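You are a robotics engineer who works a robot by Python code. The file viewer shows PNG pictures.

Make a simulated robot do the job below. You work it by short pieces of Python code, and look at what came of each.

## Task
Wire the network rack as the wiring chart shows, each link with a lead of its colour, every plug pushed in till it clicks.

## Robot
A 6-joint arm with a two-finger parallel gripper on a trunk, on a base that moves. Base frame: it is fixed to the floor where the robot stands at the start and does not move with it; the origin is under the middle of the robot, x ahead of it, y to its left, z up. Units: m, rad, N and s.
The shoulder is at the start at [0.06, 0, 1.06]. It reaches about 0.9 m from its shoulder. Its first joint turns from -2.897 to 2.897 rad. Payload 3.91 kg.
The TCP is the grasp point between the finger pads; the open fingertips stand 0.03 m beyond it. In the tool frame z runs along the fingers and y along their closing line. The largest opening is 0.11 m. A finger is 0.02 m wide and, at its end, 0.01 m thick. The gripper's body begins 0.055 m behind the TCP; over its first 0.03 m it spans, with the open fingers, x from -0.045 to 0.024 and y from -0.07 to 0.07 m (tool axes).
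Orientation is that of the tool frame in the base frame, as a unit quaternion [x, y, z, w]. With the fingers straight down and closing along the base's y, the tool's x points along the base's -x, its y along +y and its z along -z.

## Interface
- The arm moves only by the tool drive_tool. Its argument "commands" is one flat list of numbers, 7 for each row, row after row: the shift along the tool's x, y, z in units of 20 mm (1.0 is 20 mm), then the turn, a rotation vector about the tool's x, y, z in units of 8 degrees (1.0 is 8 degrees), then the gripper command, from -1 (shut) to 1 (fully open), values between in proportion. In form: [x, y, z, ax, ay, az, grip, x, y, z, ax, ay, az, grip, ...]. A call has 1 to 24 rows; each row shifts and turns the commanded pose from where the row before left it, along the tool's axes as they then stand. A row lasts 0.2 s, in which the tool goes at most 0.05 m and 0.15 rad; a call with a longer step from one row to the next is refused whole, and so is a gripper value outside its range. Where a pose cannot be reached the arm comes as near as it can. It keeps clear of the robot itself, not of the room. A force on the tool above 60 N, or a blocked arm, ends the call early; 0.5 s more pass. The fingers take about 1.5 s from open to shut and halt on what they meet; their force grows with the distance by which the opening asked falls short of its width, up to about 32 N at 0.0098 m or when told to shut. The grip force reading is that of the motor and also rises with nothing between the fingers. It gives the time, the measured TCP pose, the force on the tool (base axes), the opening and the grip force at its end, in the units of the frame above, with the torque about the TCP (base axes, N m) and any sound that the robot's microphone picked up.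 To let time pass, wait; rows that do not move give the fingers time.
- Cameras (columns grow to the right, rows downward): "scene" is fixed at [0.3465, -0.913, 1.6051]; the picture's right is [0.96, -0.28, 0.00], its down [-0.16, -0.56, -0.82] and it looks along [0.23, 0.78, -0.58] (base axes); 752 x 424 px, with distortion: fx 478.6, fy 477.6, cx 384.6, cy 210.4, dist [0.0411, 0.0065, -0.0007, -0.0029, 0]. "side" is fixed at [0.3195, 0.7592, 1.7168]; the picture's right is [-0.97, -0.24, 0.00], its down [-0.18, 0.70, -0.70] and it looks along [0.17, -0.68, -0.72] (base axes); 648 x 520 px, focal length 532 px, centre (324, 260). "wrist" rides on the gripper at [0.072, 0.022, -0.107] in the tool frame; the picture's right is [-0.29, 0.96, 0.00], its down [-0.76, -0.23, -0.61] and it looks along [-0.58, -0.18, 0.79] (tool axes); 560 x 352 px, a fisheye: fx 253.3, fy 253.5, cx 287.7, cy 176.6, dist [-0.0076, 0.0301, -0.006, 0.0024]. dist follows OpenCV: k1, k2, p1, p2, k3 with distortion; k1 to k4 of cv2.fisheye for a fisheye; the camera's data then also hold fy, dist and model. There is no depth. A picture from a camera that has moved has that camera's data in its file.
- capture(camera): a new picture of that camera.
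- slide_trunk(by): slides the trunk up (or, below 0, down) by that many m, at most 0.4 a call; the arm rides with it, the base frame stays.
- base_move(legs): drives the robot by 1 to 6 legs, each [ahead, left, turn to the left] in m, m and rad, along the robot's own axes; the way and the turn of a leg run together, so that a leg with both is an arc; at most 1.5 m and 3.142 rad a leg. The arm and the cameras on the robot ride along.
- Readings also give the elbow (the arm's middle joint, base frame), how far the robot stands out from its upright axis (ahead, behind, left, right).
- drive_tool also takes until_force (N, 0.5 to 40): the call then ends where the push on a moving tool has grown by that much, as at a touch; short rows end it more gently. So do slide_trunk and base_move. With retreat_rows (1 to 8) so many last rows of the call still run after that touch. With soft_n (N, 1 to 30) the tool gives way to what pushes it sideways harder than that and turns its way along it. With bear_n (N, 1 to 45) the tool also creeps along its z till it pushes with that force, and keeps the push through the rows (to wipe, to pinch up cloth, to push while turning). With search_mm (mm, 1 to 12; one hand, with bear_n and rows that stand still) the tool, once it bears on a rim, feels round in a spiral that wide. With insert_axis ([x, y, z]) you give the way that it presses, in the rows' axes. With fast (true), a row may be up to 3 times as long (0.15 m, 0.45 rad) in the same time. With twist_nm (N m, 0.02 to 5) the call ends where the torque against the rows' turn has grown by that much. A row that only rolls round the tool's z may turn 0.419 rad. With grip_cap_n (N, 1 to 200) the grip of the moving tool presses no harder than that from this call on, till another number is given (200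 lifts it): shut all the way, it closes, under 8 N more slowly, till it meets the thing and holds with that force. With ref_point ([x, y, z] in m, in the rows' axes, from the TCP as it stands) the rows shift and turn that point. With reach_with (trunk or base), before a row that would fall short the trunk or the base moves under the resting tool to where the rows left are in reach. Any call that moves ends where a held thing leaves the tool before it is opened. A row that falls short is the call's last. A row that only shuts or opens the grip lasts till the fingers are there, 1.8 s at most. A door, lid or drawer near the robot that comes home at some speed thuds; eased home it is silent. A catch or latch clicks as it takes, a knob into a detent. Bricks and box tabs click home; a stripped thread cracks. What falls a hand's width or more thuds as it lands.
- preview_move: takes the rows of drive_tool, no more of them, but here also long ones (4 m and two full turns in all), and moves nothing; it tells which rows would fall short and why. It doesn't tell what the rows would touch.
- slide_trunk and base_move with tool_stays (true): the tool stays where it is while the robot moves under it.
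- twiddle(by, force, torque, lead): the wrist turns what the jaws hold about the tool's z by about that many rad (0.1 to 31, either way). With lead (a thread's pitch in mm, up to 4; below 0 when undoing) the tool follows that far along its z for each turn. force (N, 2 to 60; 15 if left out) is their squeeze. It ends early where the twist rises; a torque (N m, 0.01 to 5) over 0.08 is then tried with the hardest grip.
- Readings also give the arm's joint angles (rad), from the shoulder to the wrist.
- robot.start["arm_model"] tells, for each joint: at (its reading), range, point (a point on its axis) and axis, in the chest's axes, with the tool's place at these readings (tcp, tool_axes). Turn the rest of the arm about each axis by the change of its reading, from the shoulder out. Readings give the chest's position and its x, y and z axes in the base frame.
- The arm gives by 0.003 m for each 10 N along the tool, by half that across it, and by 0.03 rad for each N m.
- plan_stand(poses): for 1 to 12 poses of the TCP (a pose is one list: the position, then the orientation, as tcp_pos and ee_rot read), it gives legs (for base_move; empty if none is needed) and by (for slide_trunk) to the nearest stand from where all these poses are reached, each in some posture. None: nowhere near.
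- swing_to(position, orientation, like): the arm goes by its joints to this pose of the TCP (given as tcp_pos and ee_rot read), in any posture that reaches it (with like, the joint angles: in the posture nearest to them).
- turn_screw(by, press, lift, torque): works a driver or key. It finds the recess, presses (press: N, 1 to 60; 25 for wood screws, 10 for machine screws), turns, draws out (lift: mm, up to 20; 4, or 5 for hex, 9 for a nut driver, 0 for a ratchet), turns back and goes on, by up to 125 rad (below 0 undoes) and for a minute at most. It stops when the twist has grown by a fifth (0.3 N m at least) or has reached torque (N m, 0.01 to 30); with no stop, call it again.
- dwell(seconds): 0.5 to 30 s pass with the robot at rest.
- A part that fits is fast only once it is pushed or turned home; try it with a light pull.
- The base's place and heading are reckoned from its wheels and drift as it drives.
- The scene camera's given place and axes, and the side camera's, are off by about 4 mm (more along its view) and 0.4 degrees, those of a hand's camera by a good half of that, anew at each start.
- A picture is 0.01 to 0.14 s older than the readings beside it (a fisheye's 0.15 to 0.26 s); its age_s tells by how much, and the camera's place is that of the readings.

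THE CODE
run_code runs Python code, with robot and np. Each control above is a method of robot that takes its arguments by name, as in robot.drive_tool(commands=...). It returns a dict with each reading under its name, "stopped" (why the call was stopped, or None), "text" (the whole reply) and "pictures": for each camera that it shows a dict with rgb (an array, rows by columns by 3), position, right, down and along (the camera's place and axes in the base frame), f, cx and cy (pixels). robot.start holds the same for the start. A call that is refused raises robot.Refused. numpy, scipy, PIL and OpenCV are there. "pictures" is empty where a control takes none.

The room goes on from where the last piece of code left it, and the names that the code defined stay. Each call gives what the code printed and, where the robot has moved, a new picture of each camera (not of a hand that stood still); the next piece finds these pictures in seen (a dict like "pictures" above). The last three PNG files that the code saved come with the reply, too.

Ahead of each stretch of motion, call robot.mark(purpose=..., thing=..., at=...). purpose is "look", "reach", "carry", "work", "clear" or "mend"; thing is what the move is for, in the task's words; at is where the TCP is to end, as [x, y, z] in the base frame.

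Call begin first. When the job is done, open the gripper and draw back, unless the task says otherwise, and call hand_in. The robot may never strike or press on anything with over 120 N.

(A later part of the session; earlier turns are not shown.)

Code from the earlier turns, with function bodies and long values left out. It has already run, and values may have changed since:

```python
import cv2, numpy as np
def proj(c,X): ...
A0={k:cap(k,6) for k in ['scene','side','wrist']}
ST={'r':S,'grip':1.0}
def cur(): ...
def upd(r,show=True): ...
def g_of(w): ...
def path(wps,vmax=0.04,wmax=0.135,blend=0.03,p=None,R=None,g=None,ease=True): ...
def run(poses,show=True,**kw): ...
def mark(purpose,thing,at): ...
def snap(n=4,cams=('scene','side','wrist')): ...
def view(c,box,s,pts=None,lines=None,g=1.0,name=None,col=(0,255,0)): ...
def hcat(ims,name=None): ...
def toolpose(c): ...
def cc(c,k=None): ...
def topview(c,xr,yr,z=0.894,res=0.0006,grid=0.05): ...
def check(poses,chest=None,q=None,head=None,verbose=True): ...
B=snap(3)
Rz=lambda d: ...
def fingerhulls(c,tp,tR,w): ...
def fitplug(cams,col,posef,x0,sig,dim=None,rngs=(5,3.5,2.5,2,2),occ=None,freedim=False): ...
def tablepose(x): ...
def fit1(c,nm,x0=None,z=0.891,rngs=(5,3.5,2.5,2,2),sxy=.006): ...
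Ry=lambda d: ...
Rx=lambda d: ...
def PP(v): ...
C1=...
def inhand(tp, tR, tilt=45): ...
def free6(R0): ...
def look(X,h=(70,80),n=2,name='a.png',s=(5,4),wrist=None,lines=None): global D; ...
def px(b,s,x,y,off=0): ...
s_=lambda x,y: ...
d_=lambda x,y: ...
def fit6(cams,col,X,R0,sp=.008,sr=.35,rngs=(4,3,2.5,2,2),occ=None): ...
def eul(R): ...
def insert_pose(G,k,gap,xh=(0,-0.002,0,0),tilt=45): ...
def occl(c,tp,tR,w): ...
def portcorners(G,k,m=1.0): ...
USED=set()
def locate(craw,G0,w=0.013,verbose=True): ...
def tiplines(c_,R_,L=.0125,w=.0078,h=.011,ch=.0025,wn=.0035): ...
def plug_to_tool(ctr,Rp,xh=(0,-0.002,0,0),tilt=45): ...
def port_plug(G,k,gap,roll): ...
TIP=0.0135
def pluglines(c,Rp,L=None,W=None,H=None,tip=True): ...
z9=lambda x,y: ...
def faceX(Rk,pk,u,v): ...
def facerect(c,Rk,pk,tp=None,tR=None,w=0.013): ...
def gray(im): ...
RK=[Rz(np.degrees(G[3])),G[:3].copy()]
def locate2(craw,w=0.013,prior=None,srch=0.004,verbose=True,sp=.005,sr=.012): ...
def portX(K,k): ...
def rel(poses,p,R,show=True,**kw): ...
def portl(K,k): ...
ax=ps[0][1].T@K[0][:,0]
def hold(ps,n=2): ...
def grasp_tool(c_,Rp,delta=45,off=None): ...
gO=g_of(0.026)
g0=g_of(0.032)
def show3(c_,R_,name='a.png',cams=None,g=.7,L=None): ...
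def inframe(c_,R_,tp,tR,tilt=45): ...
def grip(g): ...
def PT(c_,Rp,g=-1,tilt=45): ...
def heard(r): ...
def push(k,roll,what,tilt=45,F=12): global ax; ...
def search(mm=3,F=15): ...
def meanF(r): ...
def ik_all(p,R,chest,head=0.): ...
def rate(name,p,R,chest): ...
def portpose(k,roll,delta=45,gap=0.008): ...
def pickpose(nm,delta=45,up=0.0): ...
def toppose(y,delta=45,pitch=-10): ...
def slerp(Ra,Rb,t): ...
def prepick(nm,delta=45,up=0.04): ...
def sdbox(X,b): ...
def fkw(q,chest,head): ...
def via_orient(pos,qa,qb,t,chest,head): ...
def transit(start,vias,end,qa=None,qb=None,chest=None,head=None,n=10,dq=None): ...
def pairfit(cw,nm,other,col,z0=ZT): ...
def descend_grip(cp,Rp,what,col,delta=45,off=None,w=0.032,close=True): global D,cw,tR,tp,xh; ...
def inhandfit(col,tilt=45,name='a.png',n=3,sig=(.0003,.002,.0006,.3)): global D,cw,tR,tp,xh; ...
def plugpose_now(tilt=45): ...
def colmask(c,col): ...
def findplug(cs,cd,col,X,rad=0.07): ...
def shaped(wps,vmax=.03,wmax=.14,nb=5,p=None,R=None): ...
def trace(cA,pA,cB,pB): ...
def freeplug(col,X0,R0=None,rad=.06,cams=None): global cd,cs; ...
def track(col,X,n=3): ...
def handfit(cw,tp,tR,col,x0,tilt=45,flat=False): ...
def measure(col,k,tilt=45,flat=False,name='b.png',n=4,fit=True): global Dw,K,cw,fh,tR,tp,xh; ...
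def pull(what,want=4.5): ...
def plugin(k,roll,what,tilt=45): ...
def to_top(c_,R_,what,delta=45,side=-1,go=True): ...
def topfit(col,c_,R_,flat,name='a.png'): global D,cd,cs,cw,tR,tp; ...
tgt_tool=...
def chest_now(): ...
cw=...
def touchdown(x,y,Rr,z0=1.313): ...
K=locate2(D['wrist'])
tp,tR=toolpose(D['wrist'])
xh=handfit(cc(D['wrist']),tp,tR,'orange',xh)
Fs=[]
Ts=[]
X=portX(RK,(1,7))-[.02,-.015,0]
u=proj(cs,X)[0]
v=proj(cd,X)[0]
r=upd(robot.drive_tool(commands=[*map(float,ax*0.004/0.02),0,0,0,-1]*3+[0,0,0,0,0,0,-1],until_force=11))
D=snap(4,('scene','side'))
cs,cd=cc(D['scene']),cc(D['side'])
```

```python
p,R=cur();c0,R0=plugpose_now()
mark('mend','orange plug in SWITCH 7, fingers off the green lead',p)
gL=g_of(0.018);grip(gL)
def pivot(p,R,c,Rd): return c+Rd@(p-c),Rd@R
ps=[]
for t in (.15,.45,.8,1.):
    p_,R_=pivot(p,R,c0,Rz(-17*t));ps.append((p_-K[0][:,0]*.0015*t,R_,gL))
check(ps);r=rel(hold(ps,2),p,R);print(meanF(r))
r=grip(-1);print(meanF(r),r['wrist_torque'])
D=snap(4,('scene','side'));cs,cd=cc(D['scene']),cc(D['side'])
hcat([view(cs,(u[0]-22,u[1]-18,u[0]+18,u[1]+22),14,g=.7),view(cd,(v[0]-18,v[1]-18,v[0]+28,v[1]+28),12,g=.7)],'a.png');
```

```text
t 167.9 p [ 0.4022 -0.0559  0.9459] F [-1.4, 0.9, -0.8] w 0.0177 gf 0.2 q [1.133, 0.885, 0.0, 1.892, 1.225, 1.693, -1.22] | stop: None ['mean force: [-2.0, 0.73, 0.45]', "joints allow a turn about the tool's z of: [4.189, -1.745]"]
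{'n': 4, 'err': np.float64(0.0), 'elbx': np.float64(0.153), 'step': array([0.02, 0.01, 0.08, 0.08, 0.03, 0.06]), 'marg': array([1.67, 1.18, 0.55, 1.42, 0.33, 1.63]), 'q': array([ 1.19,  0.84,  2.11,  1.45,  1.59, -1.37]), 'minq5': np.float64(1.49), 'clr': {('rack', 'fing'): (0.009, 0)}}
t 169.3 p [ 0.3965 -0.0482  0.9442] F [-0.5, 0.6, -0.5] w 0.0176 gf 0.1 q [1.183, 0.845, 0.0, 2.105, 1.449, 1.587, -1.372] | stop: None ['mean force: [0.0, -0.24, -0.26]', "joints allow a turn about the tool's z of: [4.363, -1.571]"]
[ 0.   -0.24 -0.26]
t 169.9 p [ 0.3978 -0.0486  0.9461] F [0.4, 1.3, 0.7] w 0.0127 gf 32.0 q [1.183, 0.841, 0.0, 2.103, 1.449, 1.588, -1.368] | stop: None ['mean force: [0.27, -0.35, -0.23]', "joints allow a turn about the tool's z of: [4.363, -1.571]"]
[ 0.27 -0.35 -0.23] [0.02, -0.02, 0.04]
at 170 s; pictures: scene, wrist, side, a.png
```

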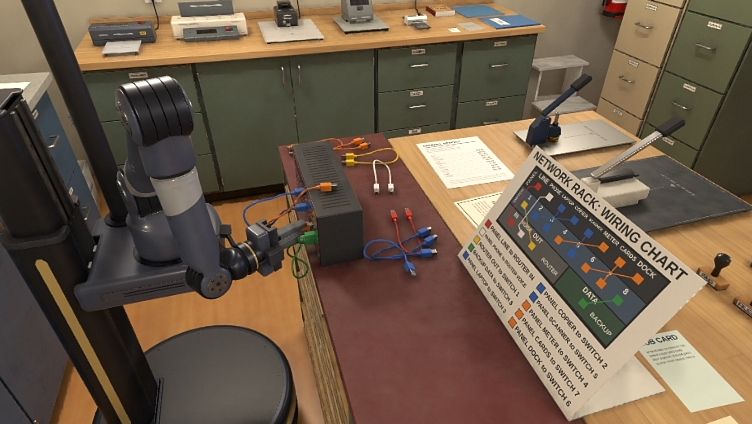

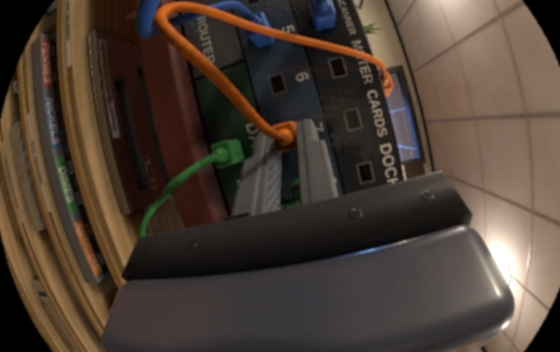

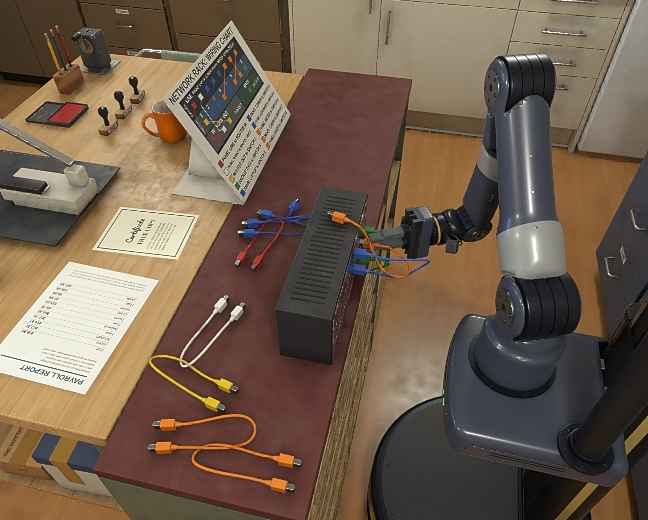

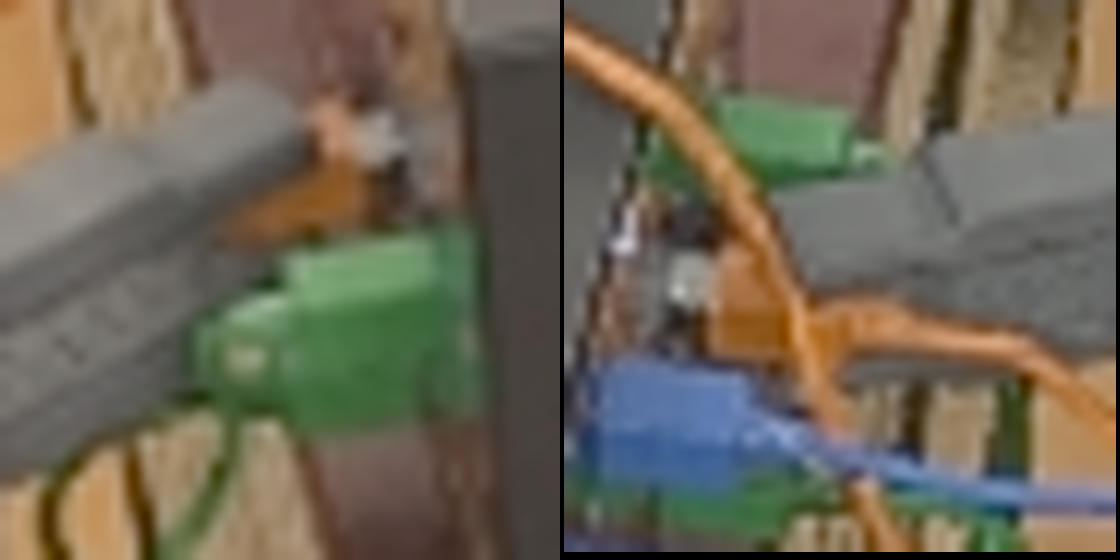

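```python
p,R=cur();ax=R.T@K[0][:,0]
mark('work','orange plug into SWITCH 7',p+K[0][:,0]*.007)
r=upd(robot.drive_tool(commands=[*map(float,ax*0.004/0.02),0,0,0,-1]*3+[0,0,0,0,0,0,-1],until_force=12));print(r['wrist_torque'])
if heard(r):
    f=pull('orange plug in SWITCH 7')
D=snap(4,('scene','side'));cs,cd=cc(D['scene']),cc(D['side'])
c_,R_=freeplug('orange',[.48,-.01,1.03],rad=.03)
a=hcat([view(cs,(u[0]-22,u[1]-18,u[0]+18,u[1]+22),10,g=.7),view(cd,(v[0]-18,v[1]-18,v[0]+28,v[1]+28),9,g=.7)])
uu=proj(cs,c_)[0];vv=proj(cd,c_)[0]
hcat([a,view(cs,(uu[0]-14,uu[1]-14,uu[0]+14,uu[1]+14),12,g=.6),view(cd,(vv[0]-14,vv[1]-14,vv[0]+14,vv[1]+14),12,g=.6)],'a.png');
```

```text
t 170.9 p [ 0.4051 -0.0486  0.9465] F [-10.8, 0.0, 0.6] w 0.0127 gf 31.8 q [1.155, 0.843, 0.0, 2.093, 1.473, 1.583, -1.356] | stop: None ["joints allow a turn about the tool's z of: [4.363, -1.571]", 'heard: snap']
[-0.03, 0.01, 0.12]
pull 0.0055 F [ 1.   -2.41  1.31] moved [-0.0002  0.0004 -0.0002] [] None
free plug [ 0.4808 -0.0092  1.0277] [-9.3 -1.1  0.2] 0.03 [18, 22]
at 172 s; pictures: scene, wrist, side, a.png
```

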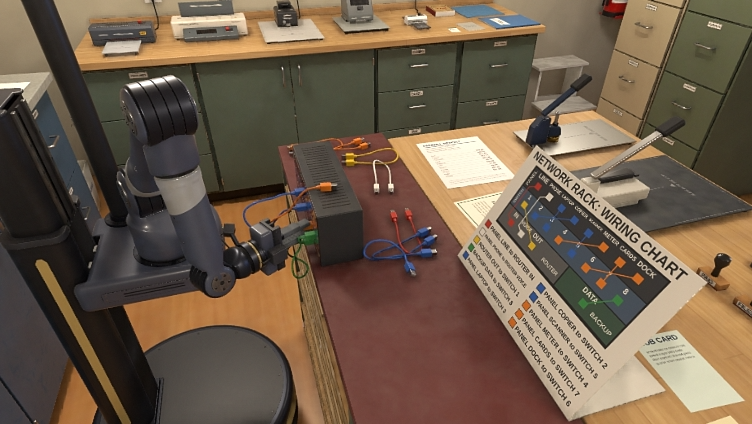

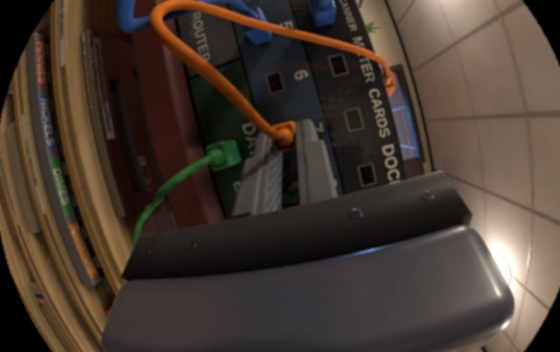

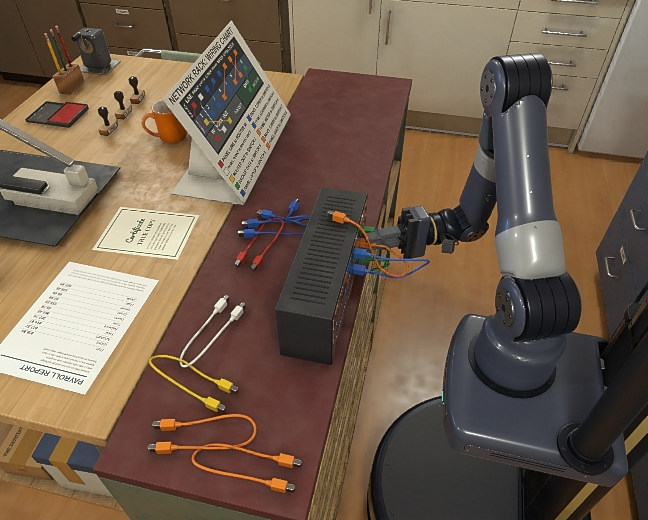

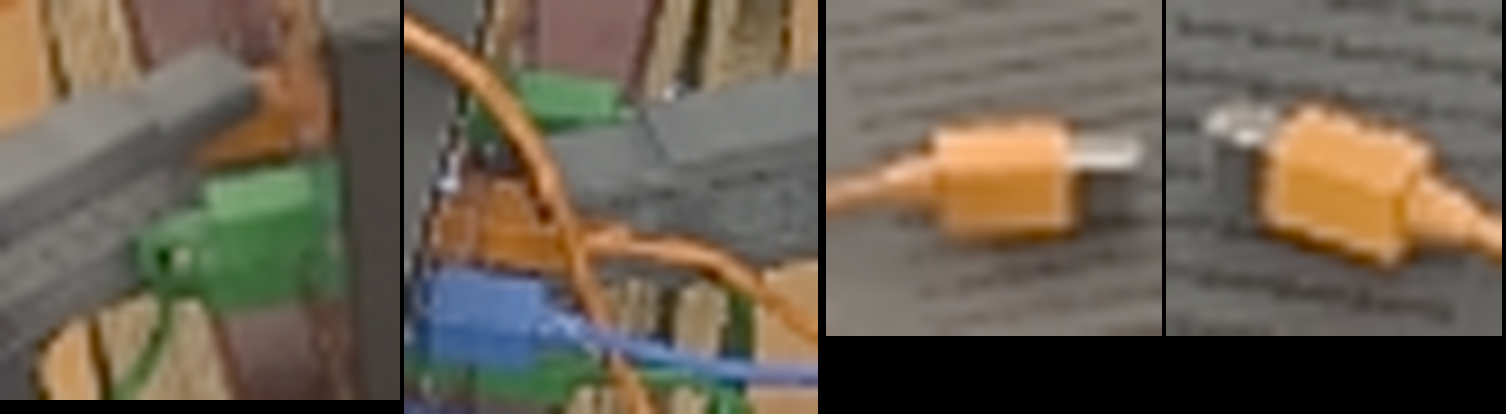

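```python
def pull(what,want=4.5):
    p0=cur()[0];mark('work',what+', light pull',p0-K[0][:,0]*.003)
    for it in range(2):
        F0=meanF(ST['r'])@K[0][:,0];dist=float(np.clip((want-F0)*0.00042,0.0012,0.007))
        r=upd(robot.drive_tool(commands=[*map(float,-ax*dist/0.02),0,0,0,-1]+[0,0,0,0,0,0,-1]*3),False);f=meanF(r)@K[0][:,0]
        print('pull',round(dist,4),'F',meanF(r),'moved',cur()[0]-p0,heard(r),r['stopped'])
        if f>2 or np.linalg.norm(cur()[0]-p0)>.002: break
    return f
f=pull('orange plug in SWITCH 7')
if f>2:
    USED.add((1,6))
    c_=np.array([0.481,-0.009,1.0273]);R_=Rz(-10)
    ps=to_top(c_,R_,'orange lead',delta=42,go=False)
```

```text
pull 0.0015 F [ 7.28 -1.64  1.88] moved [-0.0001  0.0001  0.    ] [] None
{'n': 14, 'err': np.float64(0.0), 'elbx': np.float64(-0.022), 'step': array([0.15, 0.16, 0.02, 0.19, 0.17, 0.15]), 'marg': array([1.57, 1.22, 0.55, 1.45, 0.41, 1.64]), 'q': array([ 0.46, -0.17,  2.1 ,  0.5 ,  0.44, -0.65]), 'minq5': np.float64(0.34), 'clr': {('rack', 'fing'): (0.021, 0)}}
at 173 s; pictures: scene, wrist, side
```

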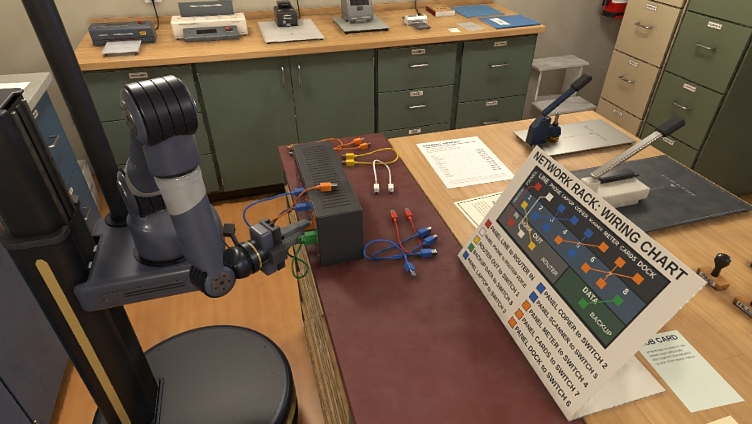

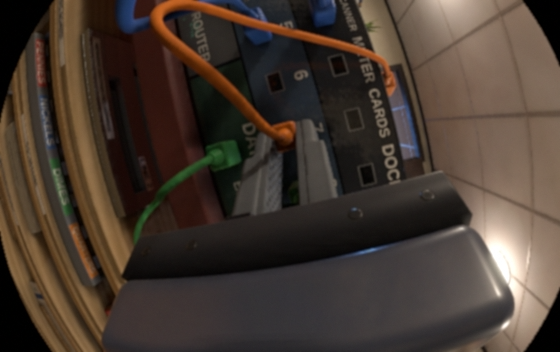

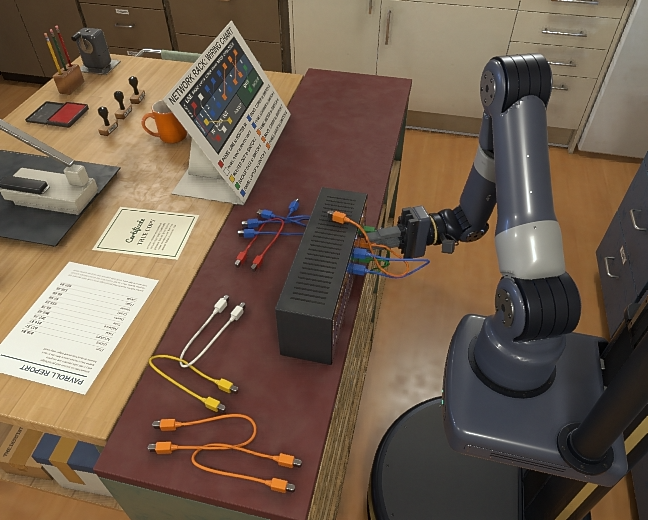

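```python
ps=to_top(c_,R_,'orange lead',delta=42)
c2,R2=topfit('orange',c_,R_,False)
```

```text
{'n': 14, 'err': np.float64(0.0), 'elbx': np.float64(-0.022), 'step': array([0.15, 0.16, 0.02, 0.19, 0.17, 0.15]), 'marg': array([1.57, 1.22, 0.55, 1.45, 0.41, 1.64]), 'q': array([ 0.46, -0.17,  2.1 ,  0.5 ,  0.44, -0.65]), 'minq5': np.float64(0.34), 'clr': {('rack', 'fing'): (0.021, 0)}}
t 174.2 p [ 0.4044 -0.0474  0.9469] F [0.5, 0.7, -0.2] w 0.0258 gf 0.1 q [1.159, 0.841, 0.0, 2.101, 1.478, 1.585, -1.365] | stop: None ['mean force: [-0.12, -0.1, 0.08]', "joints allow a turn about the tool's z of: [4.363, -1.571]"]
t 178.3 p [ 0.4492 -0.004   1.0878] F [-0.4, -0.5, 0.7] w 0.0318 gf 0.1 q [0.464, -0.175, 0.0, 2.107, 0.522, 0.443, -0.679] | stop: None ['mean force: [0.1, 0.08, 0.12]', "joints allow a turn about the tool's z of: [3.665, -2.269]"]
top fit [ 0.481  -0.008   1.0271] [-12.1   1.6   5.9] shift [-0.      0.001  -0.0002] 0.06 [56, 18, 19]
at 178 s; pictures: scene, wrist, side, a.png
```

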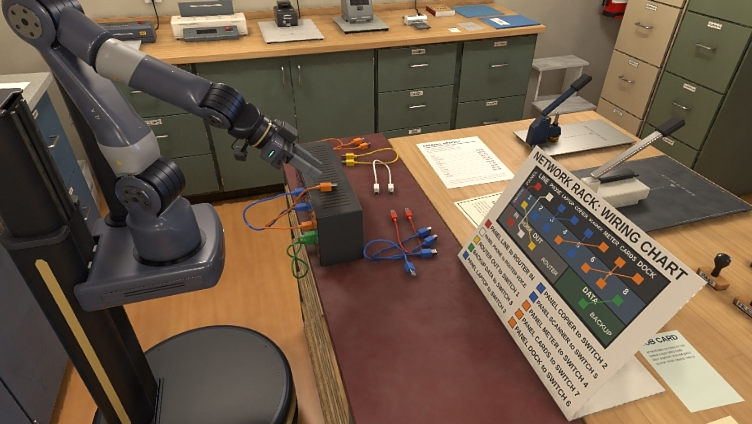

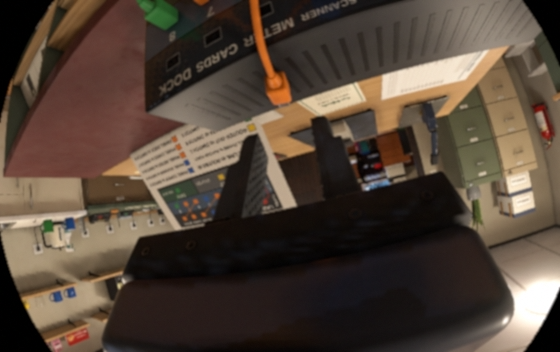

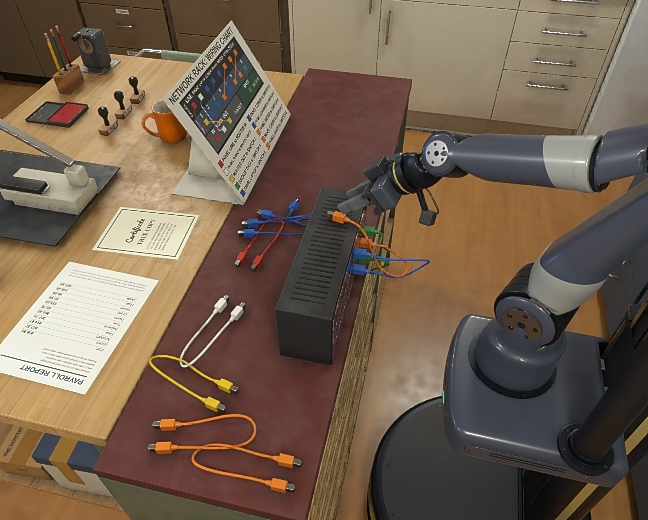

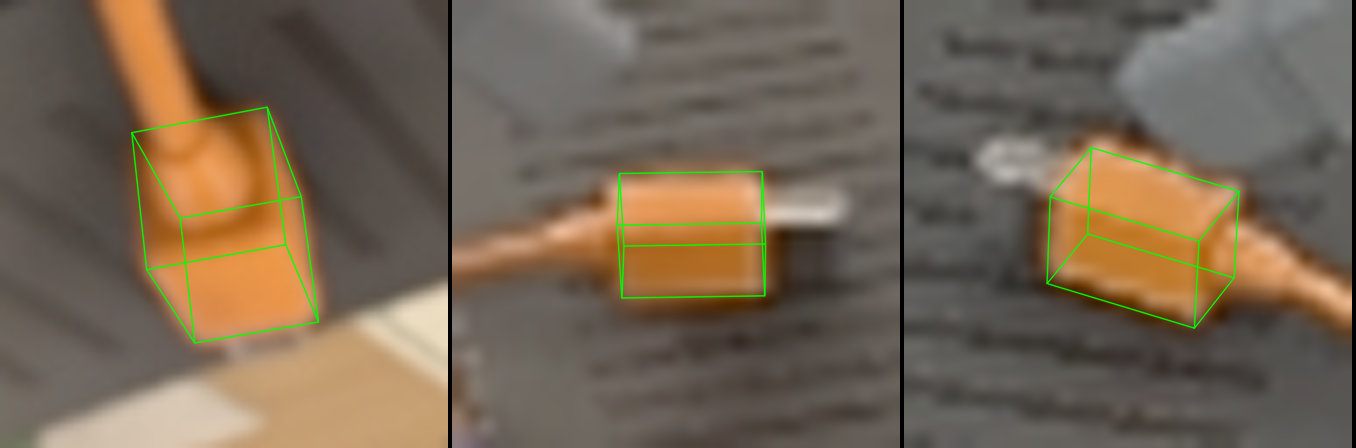

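```python
r=descend_grip([0.481,-0.008,1.0271],Rz(-11)@Ry(0.5),'orange lead, second plug','orange',delta=42)
TL=48
def second_path(k,roll,tilt,dy=0):
    c0,R0=plugpose_now(tilt);X=portX(RK,k);fin=(*tgt_tool(RK,k,0.007,roll,xh,tilt),-1);xo=X[0]-0.038
    w=[PT(c0+[-.006,0,.02],R0@Ry(4),tilt=tilt),PT((0.435,c0[1]*.4+X[1]*.6+dy,1.055),Rx(roll*.22)@Ry(8),tilt=tilt),PT((xo,X[1]+dy,1.035),Rx(roll*.55)@Ry(4),tilt=tilt)]
    w+=[PT((xo,X[1]+dy*.5,X[2]+.018),Rx(roll*.85),tilt=tilt),fin]
    return path(w,vmax=.025,wmax=.12,blend=.012)
if 0.012<r['gripper_width']<0.0138:
    ps=second_path((0,6),90,TL);o=check(ps)
    mark('carry','orange lead to PANEL CARDS',ps[-1][0])
    r=run(hold(ps,3));print(meanF(r))
    measure('orange',(0,6),tilt=TL)
```

```text
{('rack', 'fing'): (0.004, 3)} 0.0
t 179.5 p [ 0.4594 -0.0058  1.0462] F [1.2, 1.0, -0.1] w 0.0318 gf 0.0 q [0.44, -0.061, 0.0, 2.161, 0.681, 0.284, -0.829] | stop: None ["joints allow a turn about the tool's z of: [3.84, -2.269]"]
t 180.3 p [ 0.4591 -0.0068  1.0463] F [-0.2, 0.1, 0.0] w 0.0128 gf 31.7 q [0.44, -0.063, 0.0, 2.154, 0.642, 0.297, -0.791] | stop: None ['mean force: [-0.04, -0.24, -0.25]', "joints allow a turn about the tool's z of: [3.84, -2.269]"]
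{'n': 16, 'err': np.float64(0.0), 'elbx': np.float64(0.002), 'step': array([0.13, 0.09, 0.05, 0.16, 0.18, 0.2 ]), 'marg': array([1.67, 1.32, 0.54, 1.61, 0.29, 1.78]), 'q': array([ 1.19,  0.74,  1.96,  1.25,  1.72, -1.16]), 'minq5': np.float64(0.3), 'clr': {('rack', 'fing'): (0.014, 0)}}
t 184.6 p [ 0.3913 -0.055   0.9901] F [-0.4, 0.3, 0.2] w 0.0128 gf 32.2 q [1.178, 0.738, 0.0, 1.974, 1.26, 1.714, -1.168] | stop: None ['mean force: [-0.11, -0.25, 0.09]', "joints allow a turn about the tool's z of: [4.014, -1.745]"]
[-0.11 -0.25  0.09]
patches 13 shift [-0.001   0.0018  0.    ] rot [-0.0015  0.0056 -0.    ] med px 0.11
xh [-0.     -0.0002 -0.0005  0.    ] edge bias px 1.43 16
tip-port [-0.0053 -0.004   0.0001] [-0.4 -0.7 90. ]
at 185 s; pictures: scene, wrist, side, b.png
```

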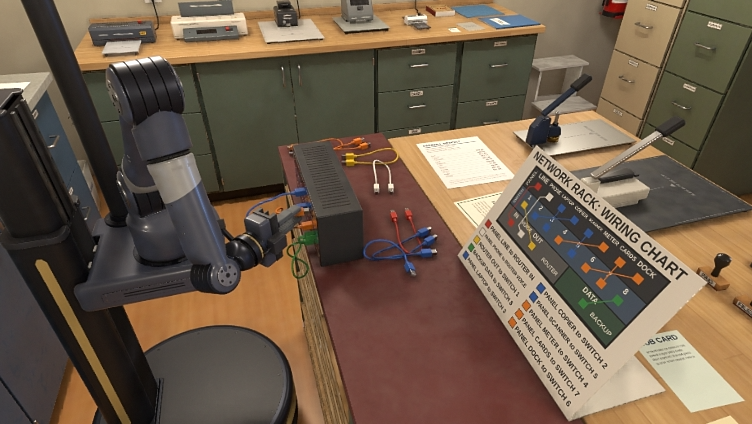

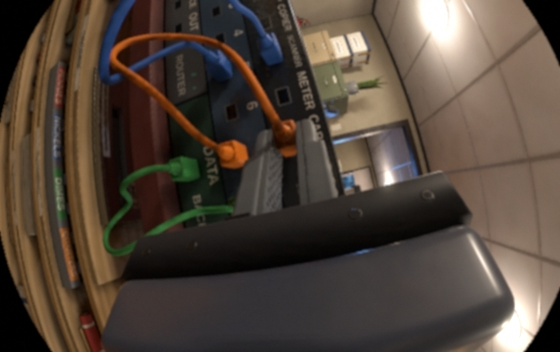

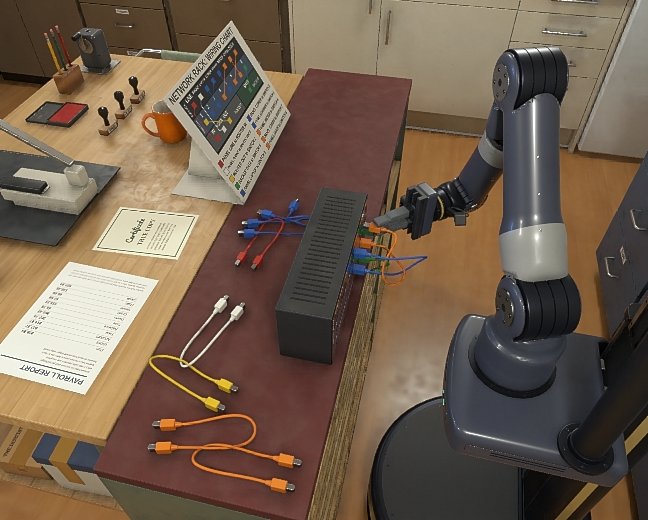

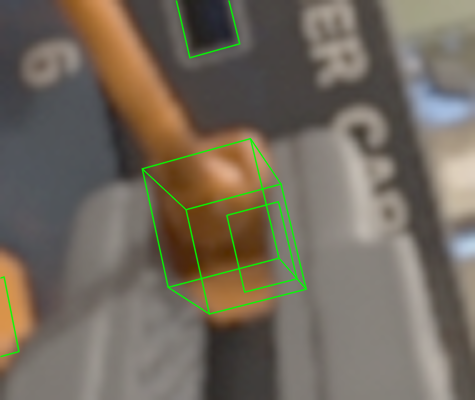

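```python
xh[3]=-1.0
ok=plugin((0,6),90,'orange plug into PANEL CARDS',tilt=TL)
D=snap(3,('scene','side'))
hcat([topview(D['side'],(0.42,0.78),(0.10,0.51),res=.0005)],'a.png');
```

```text
t 186.1 p [ 0.3949 -0.0541  0.9897] F [-1.4, -1.6, 0.2] w 0.0128 gf 32.8 q [1.157, 0.735, 0.0, 1.951, 1.248, 1.709, -1.134] | stop: stopped in row 5: the force on the tool changed by as much as was asked; the commanded pose now lies on the row's line, as far along as the tool got ["joints allow a turn about the tool's z of: [4.014, -1.745]", "stopped in row 5: the force on the tool changed by as much as was asked; the commanded pose now lies on the row's line, as far along as the tool got"]
short of home 0.014866854565098404
NO SNAP
at 186 s; pictures: scene, wrist, side, a.png
```

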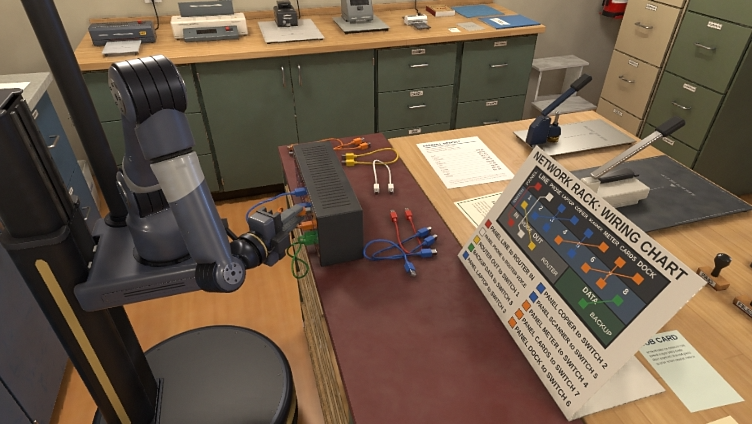

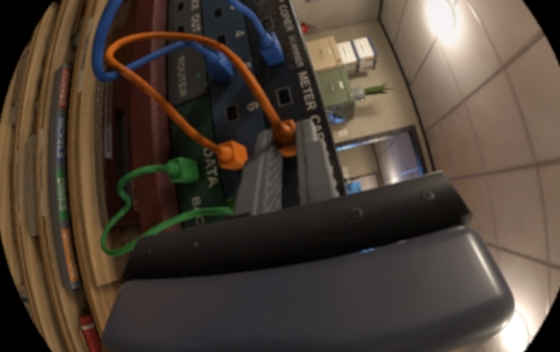

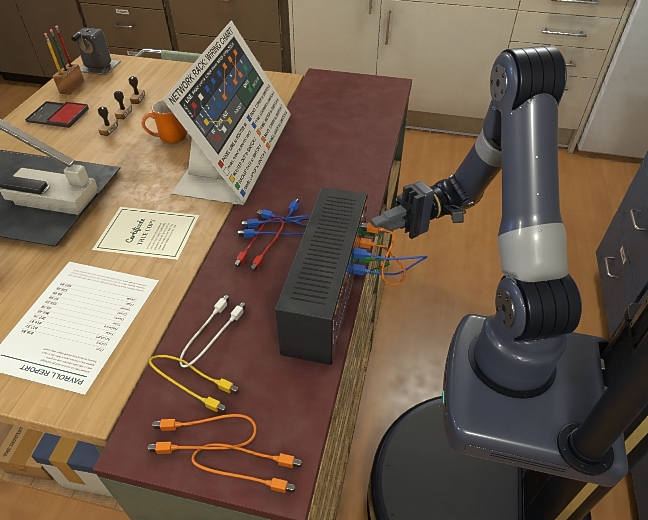

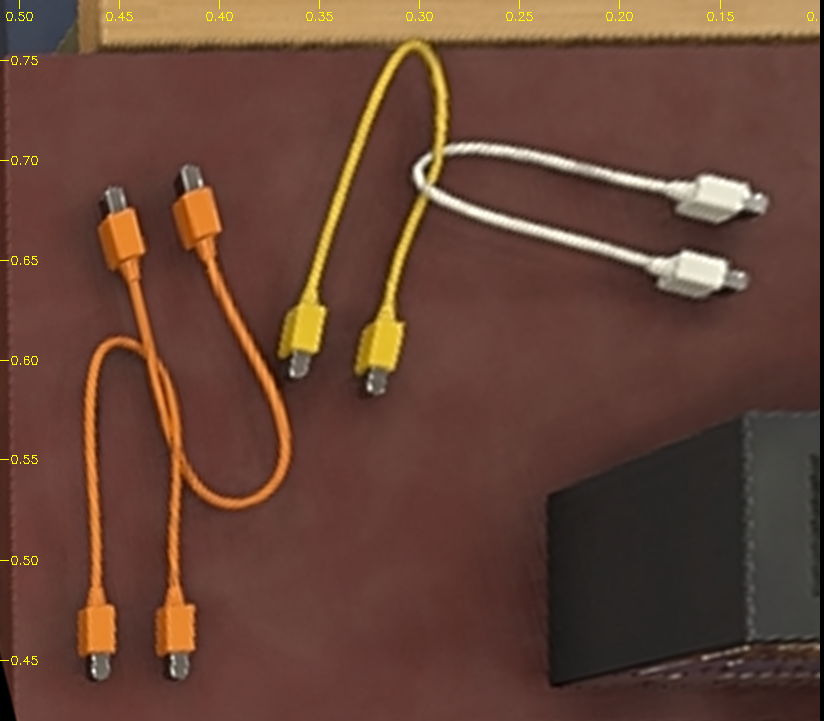

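```python
measure('orange',(0,6),tilt=TL,fit=False)
def realign(k,roll,tilt,what):
    global ax
    ps=[(*tgt_tool(K,k,0.003,roll,xh,tilt),-1)];ax=ps[0][1].T@K[0][:,0]
    mark('work',what,tgt_tool(K,k,-TIP+.002,roll,xh,tilt)[0])
    rel(hold(ps,1),tp,tR);return search()
r=realign((0,6),90,TL,'orange plug into PANEL CARDS')
if heard(r):
    if pull('orange plug in PANEL CARDS')>2: USED.add((0,6))
```

```text
patches 13 shift [-0.0001  0.001   0.0005] rot [-0.0012  0.0059  0.0001] med px 0.08
tip-port [-0.001  -0.0025 -0.0007] [ 0.3  0.5 89.9]
t 186.5 p [ 0.3948 -0.0508  0.992 ] F [0.0, -0.1, 0.1] w 0.0128 gf 32.6 q [1.159, 0.735, 0.0, 1.969, 1.258, 1.712, -1.152] | stop: None ["joints allow a turn about the tool's z of: [4.014, -1.745]"]
t 190.5 p [ 0.4092 -0.0528  0.9894] F [-4.9, -0.5, 0.7] w 0.0127 gf 32.2 q [1.112, 0.763, 0.0, 1.911, 1.262, 1.73, -1.127] | stop: stopped in row 4: it sank and bears again, or is held from two sides; the commanded pose is now the measured one ['mean force: [-5.5, 0.06, -0.39]', "joints allow a turn about the tool's z of: [4.014, -1.745]", 'the tool went since the first touch: [0.0094, -0.0014, -0.0004]', 'heard: snap', 'stopped in row 4: it sank and bears again, or is held from two sides; the commanded pose is now the measured one']
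pull 0.0042 F [6.72 1.22 2.13] moved [-0.0003  0.0002 -0.0001] [] None
at 191 s; pictures: scene, wrist, side, b.png
```

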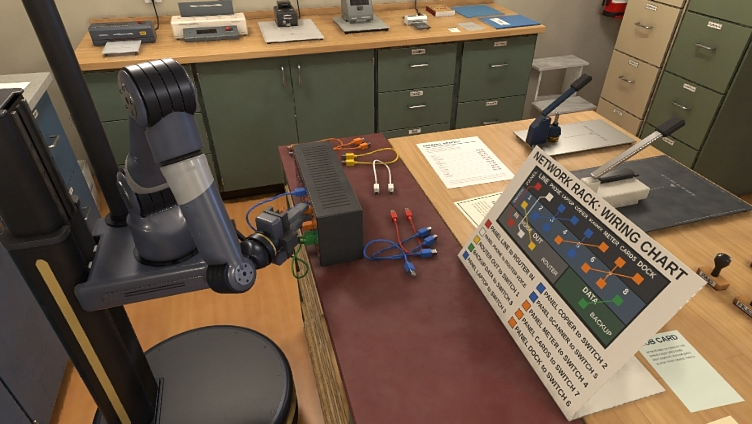

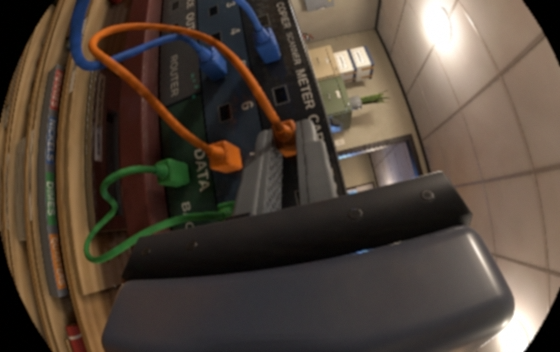

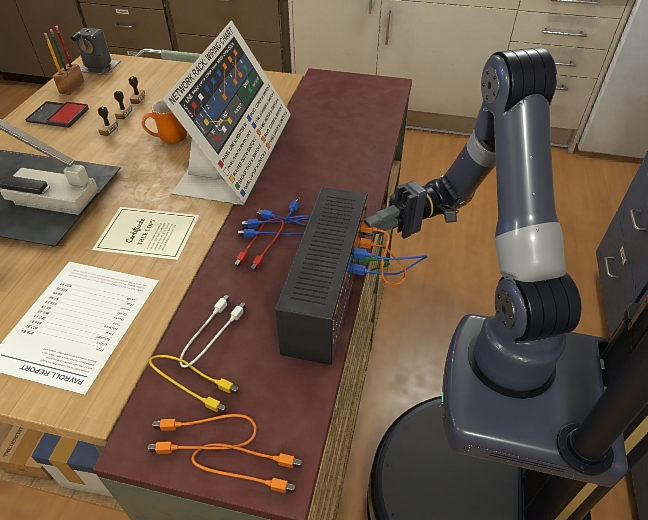

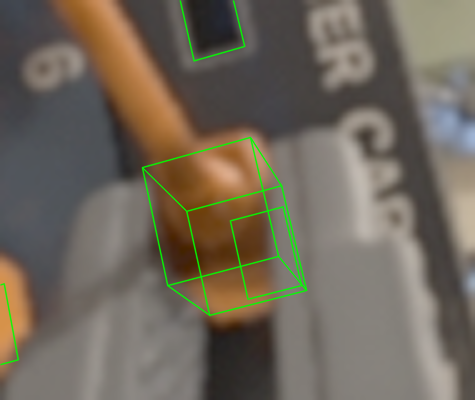

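```python
d=snap(10,('side',));c=cc(d['side']);u=proj(c,(0.57,0.425,.89))[0];u2=proj(c,(0.69,0.295,.89))[0]
hcat([view(c,(u[0]-30,u[1]-18,u[0]+30,u[1]+22),14,g=1.1),view(c,(u2[0]-18,u2[1]-18,u2[0]+18,u2[1]+18),14,g=1.3)],'a.png');
c=cc(C1['wrist']);c2=cc(B['wrist'])
hcat([view(c2,(340,40,420,110),6,g=1.2),view(cc(A0['wrist']),(455,70,520,135),8,g=1)],'b.png');
```

```text
at 191 s; pictures: a.png, b.png
```

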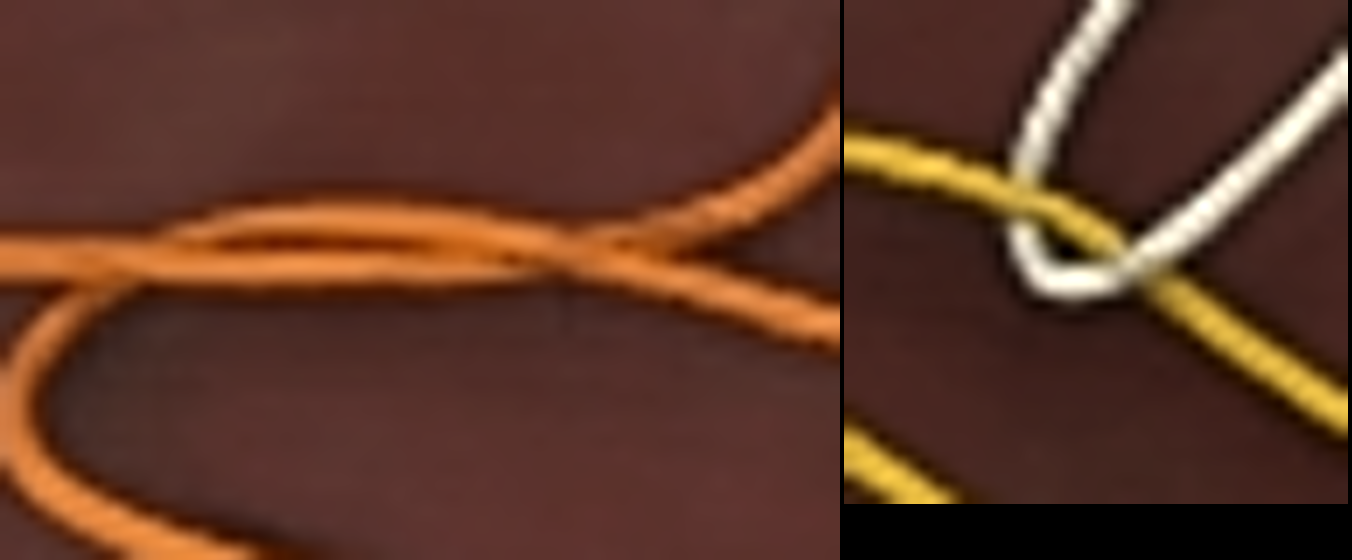

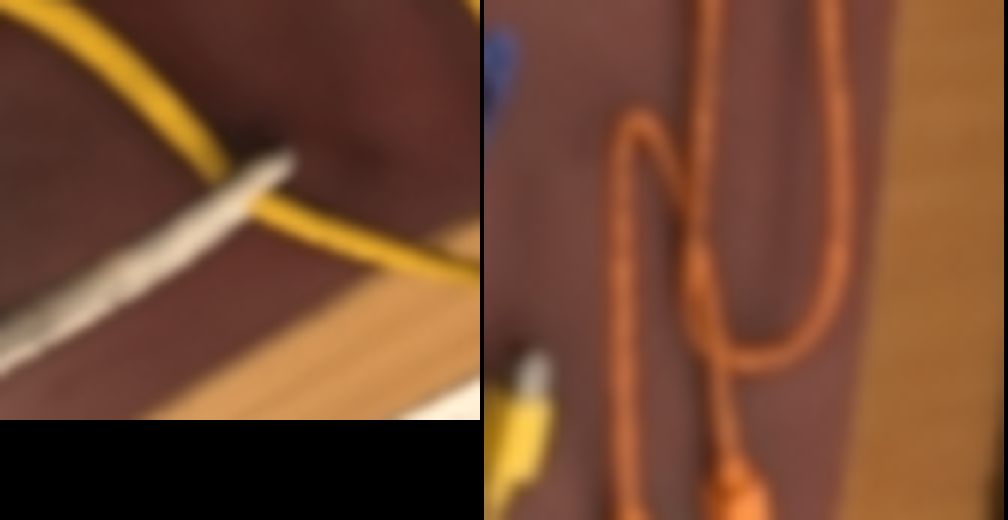

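```python
def release(what,g,back=.04,trunk=0.):
    p,R=cur();e=p-R[:,2]*back
    mark('clear',what,e+[0,0,trunk]);grip(g)
    r=run(path([(e,R,g)],vmax=.022))
    if trunk and not r['stopped']: r=upd(robot.slide_trunk(by=trunk))
    return r
def goto_pick(nm,vias,what,delta=45,up=.04,dq=None,go=True):
    global D,cw,tp,tR
    p,R=cur();pp,Rg=prepick(nm,delta,up)
    wps=transit((p,R,ST['grip']),vias,(pp,Rg,g0),dq=dq)[1:]
    ps=path(wps,blend=.03,vmax=.045,wmax=.145);o=check(ps)
    o2=check([(*pickpose(nm,delta),g0)],q=o['Q'][-1],verbose=False);print('at grasp',o2['q'],o2['clr'],o2['err'])
    if not go or o['err']>1e-3 or min([v[0] for v in o['clr'].values()]+[1])<.012: print('NOT RUN');return False
    mark('reach',what,pickpose(nm,delta)[0])
    r=run(ps);upd(robot.dwell(seconds=0.5),False)
    D=snap(4,('wrist',));cw=cc(D['wrist']);tp,tR=toolpose(D['wrist']);return not r['stopped']
r=release('orange plug in PANEL CARDS',gO,trunk=0.11)
if goto_pick('o5',[(0.42,0.10,1.18),(0.49,0.36,1.12)],'orange lead, first plug'):
    v=pairfit(cw,'o5',-1,'orange')
```

```text
t 192.8 p [ 0.4098 -0.0516  0.9892] F [0.9, 0.2, -0.2] w 0.026 gf 0.0 q [1.114, 0.759, 0.0, 1.916, 1.265, 1.728, -1.133] | stop: None ['mean force: [-0.17, 0.15, 0.36]', "joints allow a turn about the tool's z of: [4.014, -1.745]"]
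t 193.8 p [ 0.3769 -0.0847  0.9907] F [0.4, -0.4, 0.4] w 0.026 gf 0.0 q [1.229, 0.78, 0.0, 1.861, 1.166, 1.791, -1.117] | stop: None ["joints allow a turn about the tool's z of: [4.014, -1.745]"]
t 195.8 p [ 0.3782 -0.0843  1.1001] F [0.9, 0.6, 0.0] w 0.026 gf 0.1 q [1.227, 0.775, 0.0, 1.859, 1.168, 1.792, -1.112] | stop: None []
{'n': 26, 'err': np.float64(0.0), 'elbx': np.float64(0.143), 'step': array([0.09, 0.11, 0.08, 0.05, 0.  , 0.1 ]), 'marg': array([1.67, 0.84, 0.75, 1.71, 0.21, 0.33]), 'q': array([-0.51,  1.22,  0.84,  0.37,  1.79, -2.67]), 'minq5': np.float64(1.68), 'clr': {}}
at grasp [-0.52  1.28  0.86  0.37  1.71 -2.7 ] {('table', 'body'): (0.027, 0), ('table', 'fing'): (0.0, 0)} 0.0
t 201.1 p [0.494  0.3981 1.0059] F [0.8, 0.4, 0.3] w 0.0315 gf 0.2 q [-0.466, 1.054, 0.0, 0.977, 0.389, 1.775, -2.632] | stop: None ["joints allow a turn about the tool's z of: [5.585, -0.349]"]
t 202.7 p [0.4949 0.4198 0.9481] F [-0.3, 0.8, -0.9] w 0.0315 gf 0.0 q [-0.515, 1.215, 0.0, 0.857, 0.365, 1.777, -2.679] | stop: None ["joints allow a turn about the tool's z of: [5.585, -0.175]"]
pair [  0.4615   0.424    0.8879 180.3008] shift [-0.0064  0.0028 -0.0001  0.3008] [55, 53] 0.1
at 203 s; pictures: scene, wrist, side, a.png
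```

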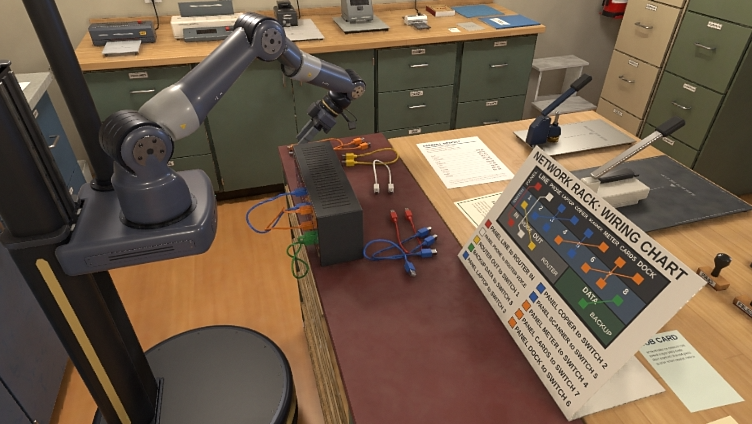

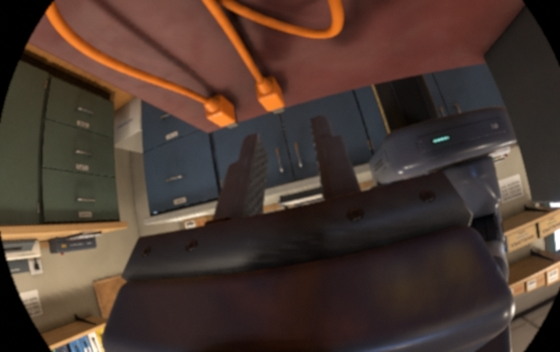

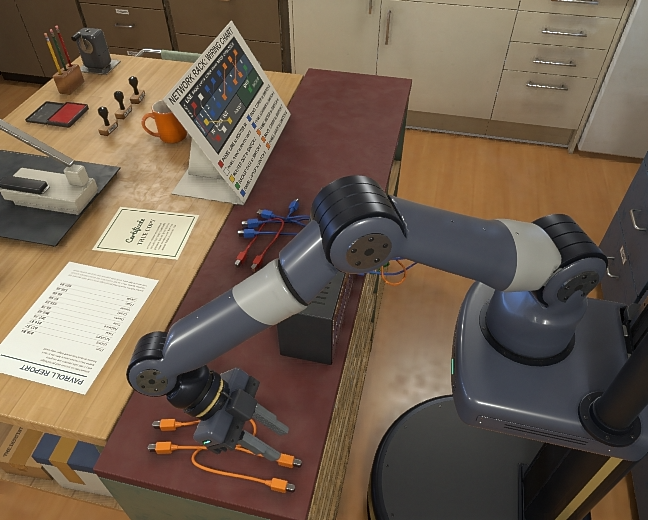

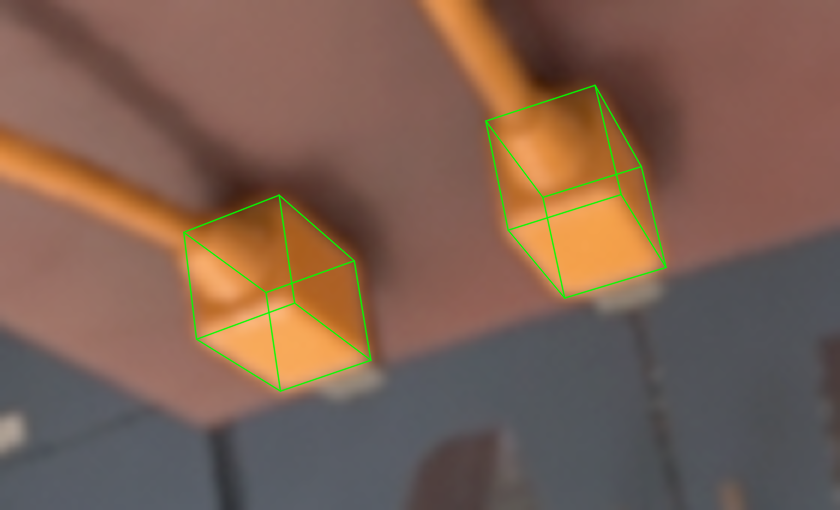

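```python
def pick(v,what,col):
    global xh
    r=descend_grip(v[:3],Rz(v[3]),what,col)
    if not 0.012<r['gripper_width']<0.014: print('BAD GRIP');return False
    d=snap(2,('wrist',));xh=handfit(cc(d['wrist']),*toolpose(d['wrist']),col,xh);return True
if pick(v,'orange lead, first plug','orange'):
    c0,R0=plugpose_now()
    ps=path([PT(c0+[0,0,.02],R0),PT((0.475,0.37,1.02),Rz(176)@Ry(8)),PT((0.50,0.31,1.13),Rz(165)@Ry(12))],vmax=.02,blend=.02);o=check(ps)
    mark('carry','orange lead out of the other orange lead',ps[-1][0])
    r=run(hold(ps,2));print(meanF(r))
    look([0.56,0.40,0.95],h=(60,55),s=(5,5))
```

```text
{('table', 'body'): (0.027, 3), ('table', 'fing'): (0.0, 3)} 0.0
t 204.6 p [0.4843 0.4284 0.9089] F [0.6, 1.3, 0.4] w 0.0315 gf 0.1 q [-0.536, 1.264, 0.0, 0.885, 0.375, 1.686, -2.697] | stop: None ["joints allow a turn about the tool's z of: [5.585, -0.175]"]
t 205.4 p [0.484  0.4286 0.909 ] F [0.1, -0.1, 0.0] w 0.0129 gf 32.3 q [-0.536, 1.264, 0.0, 0.885, 0.375, 1.688, -2.697] | stop: None ['mean force: [0.01, 0.27, 0.04]', "joints allow a turn about the tool's z of: [5.585, -0.175]"]
xh [-0.     -0.0014 -0.0004  0.    ] edge bias px 0.67 16
{'n': 16, 'err': np.float64(0.0), 'elbx': np.float64(0.263), 'step': array([0.02, 0.05, 0.04, 0.01, 0.03, 0.02]), 'marg': array([2.33, 0.81, 0.85, 2.49, 0.14, 0.31]), 'q': array([-0.29,  0.7 ,  1.06,  0.31,  1.87, -2.57]), 'minq5': np.float64(1.6), 'clr': {('table', 'fing'): (0.009, 0)}}
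t 209.1 p [0.516  0.3042 1.157 ] F [-0.1, -0.3, -0.9] w 0.0128 gf 31.6 q [-0.293, 0.709, 0.0, 1.051, 0.305, 1.88, -2.569] | stop: None ['mean force: [0.06, 0.06, -0.28]', "joints allow a turn about the tool's z of: [5.585, -0.349]"]
[ 0.06  0.06 -0.28]
boxes (267, 79, 387, 189) (154, 347, 304, 485) second starts at 604
at 209 s; pictures: scene, wrist, side, a.png
```

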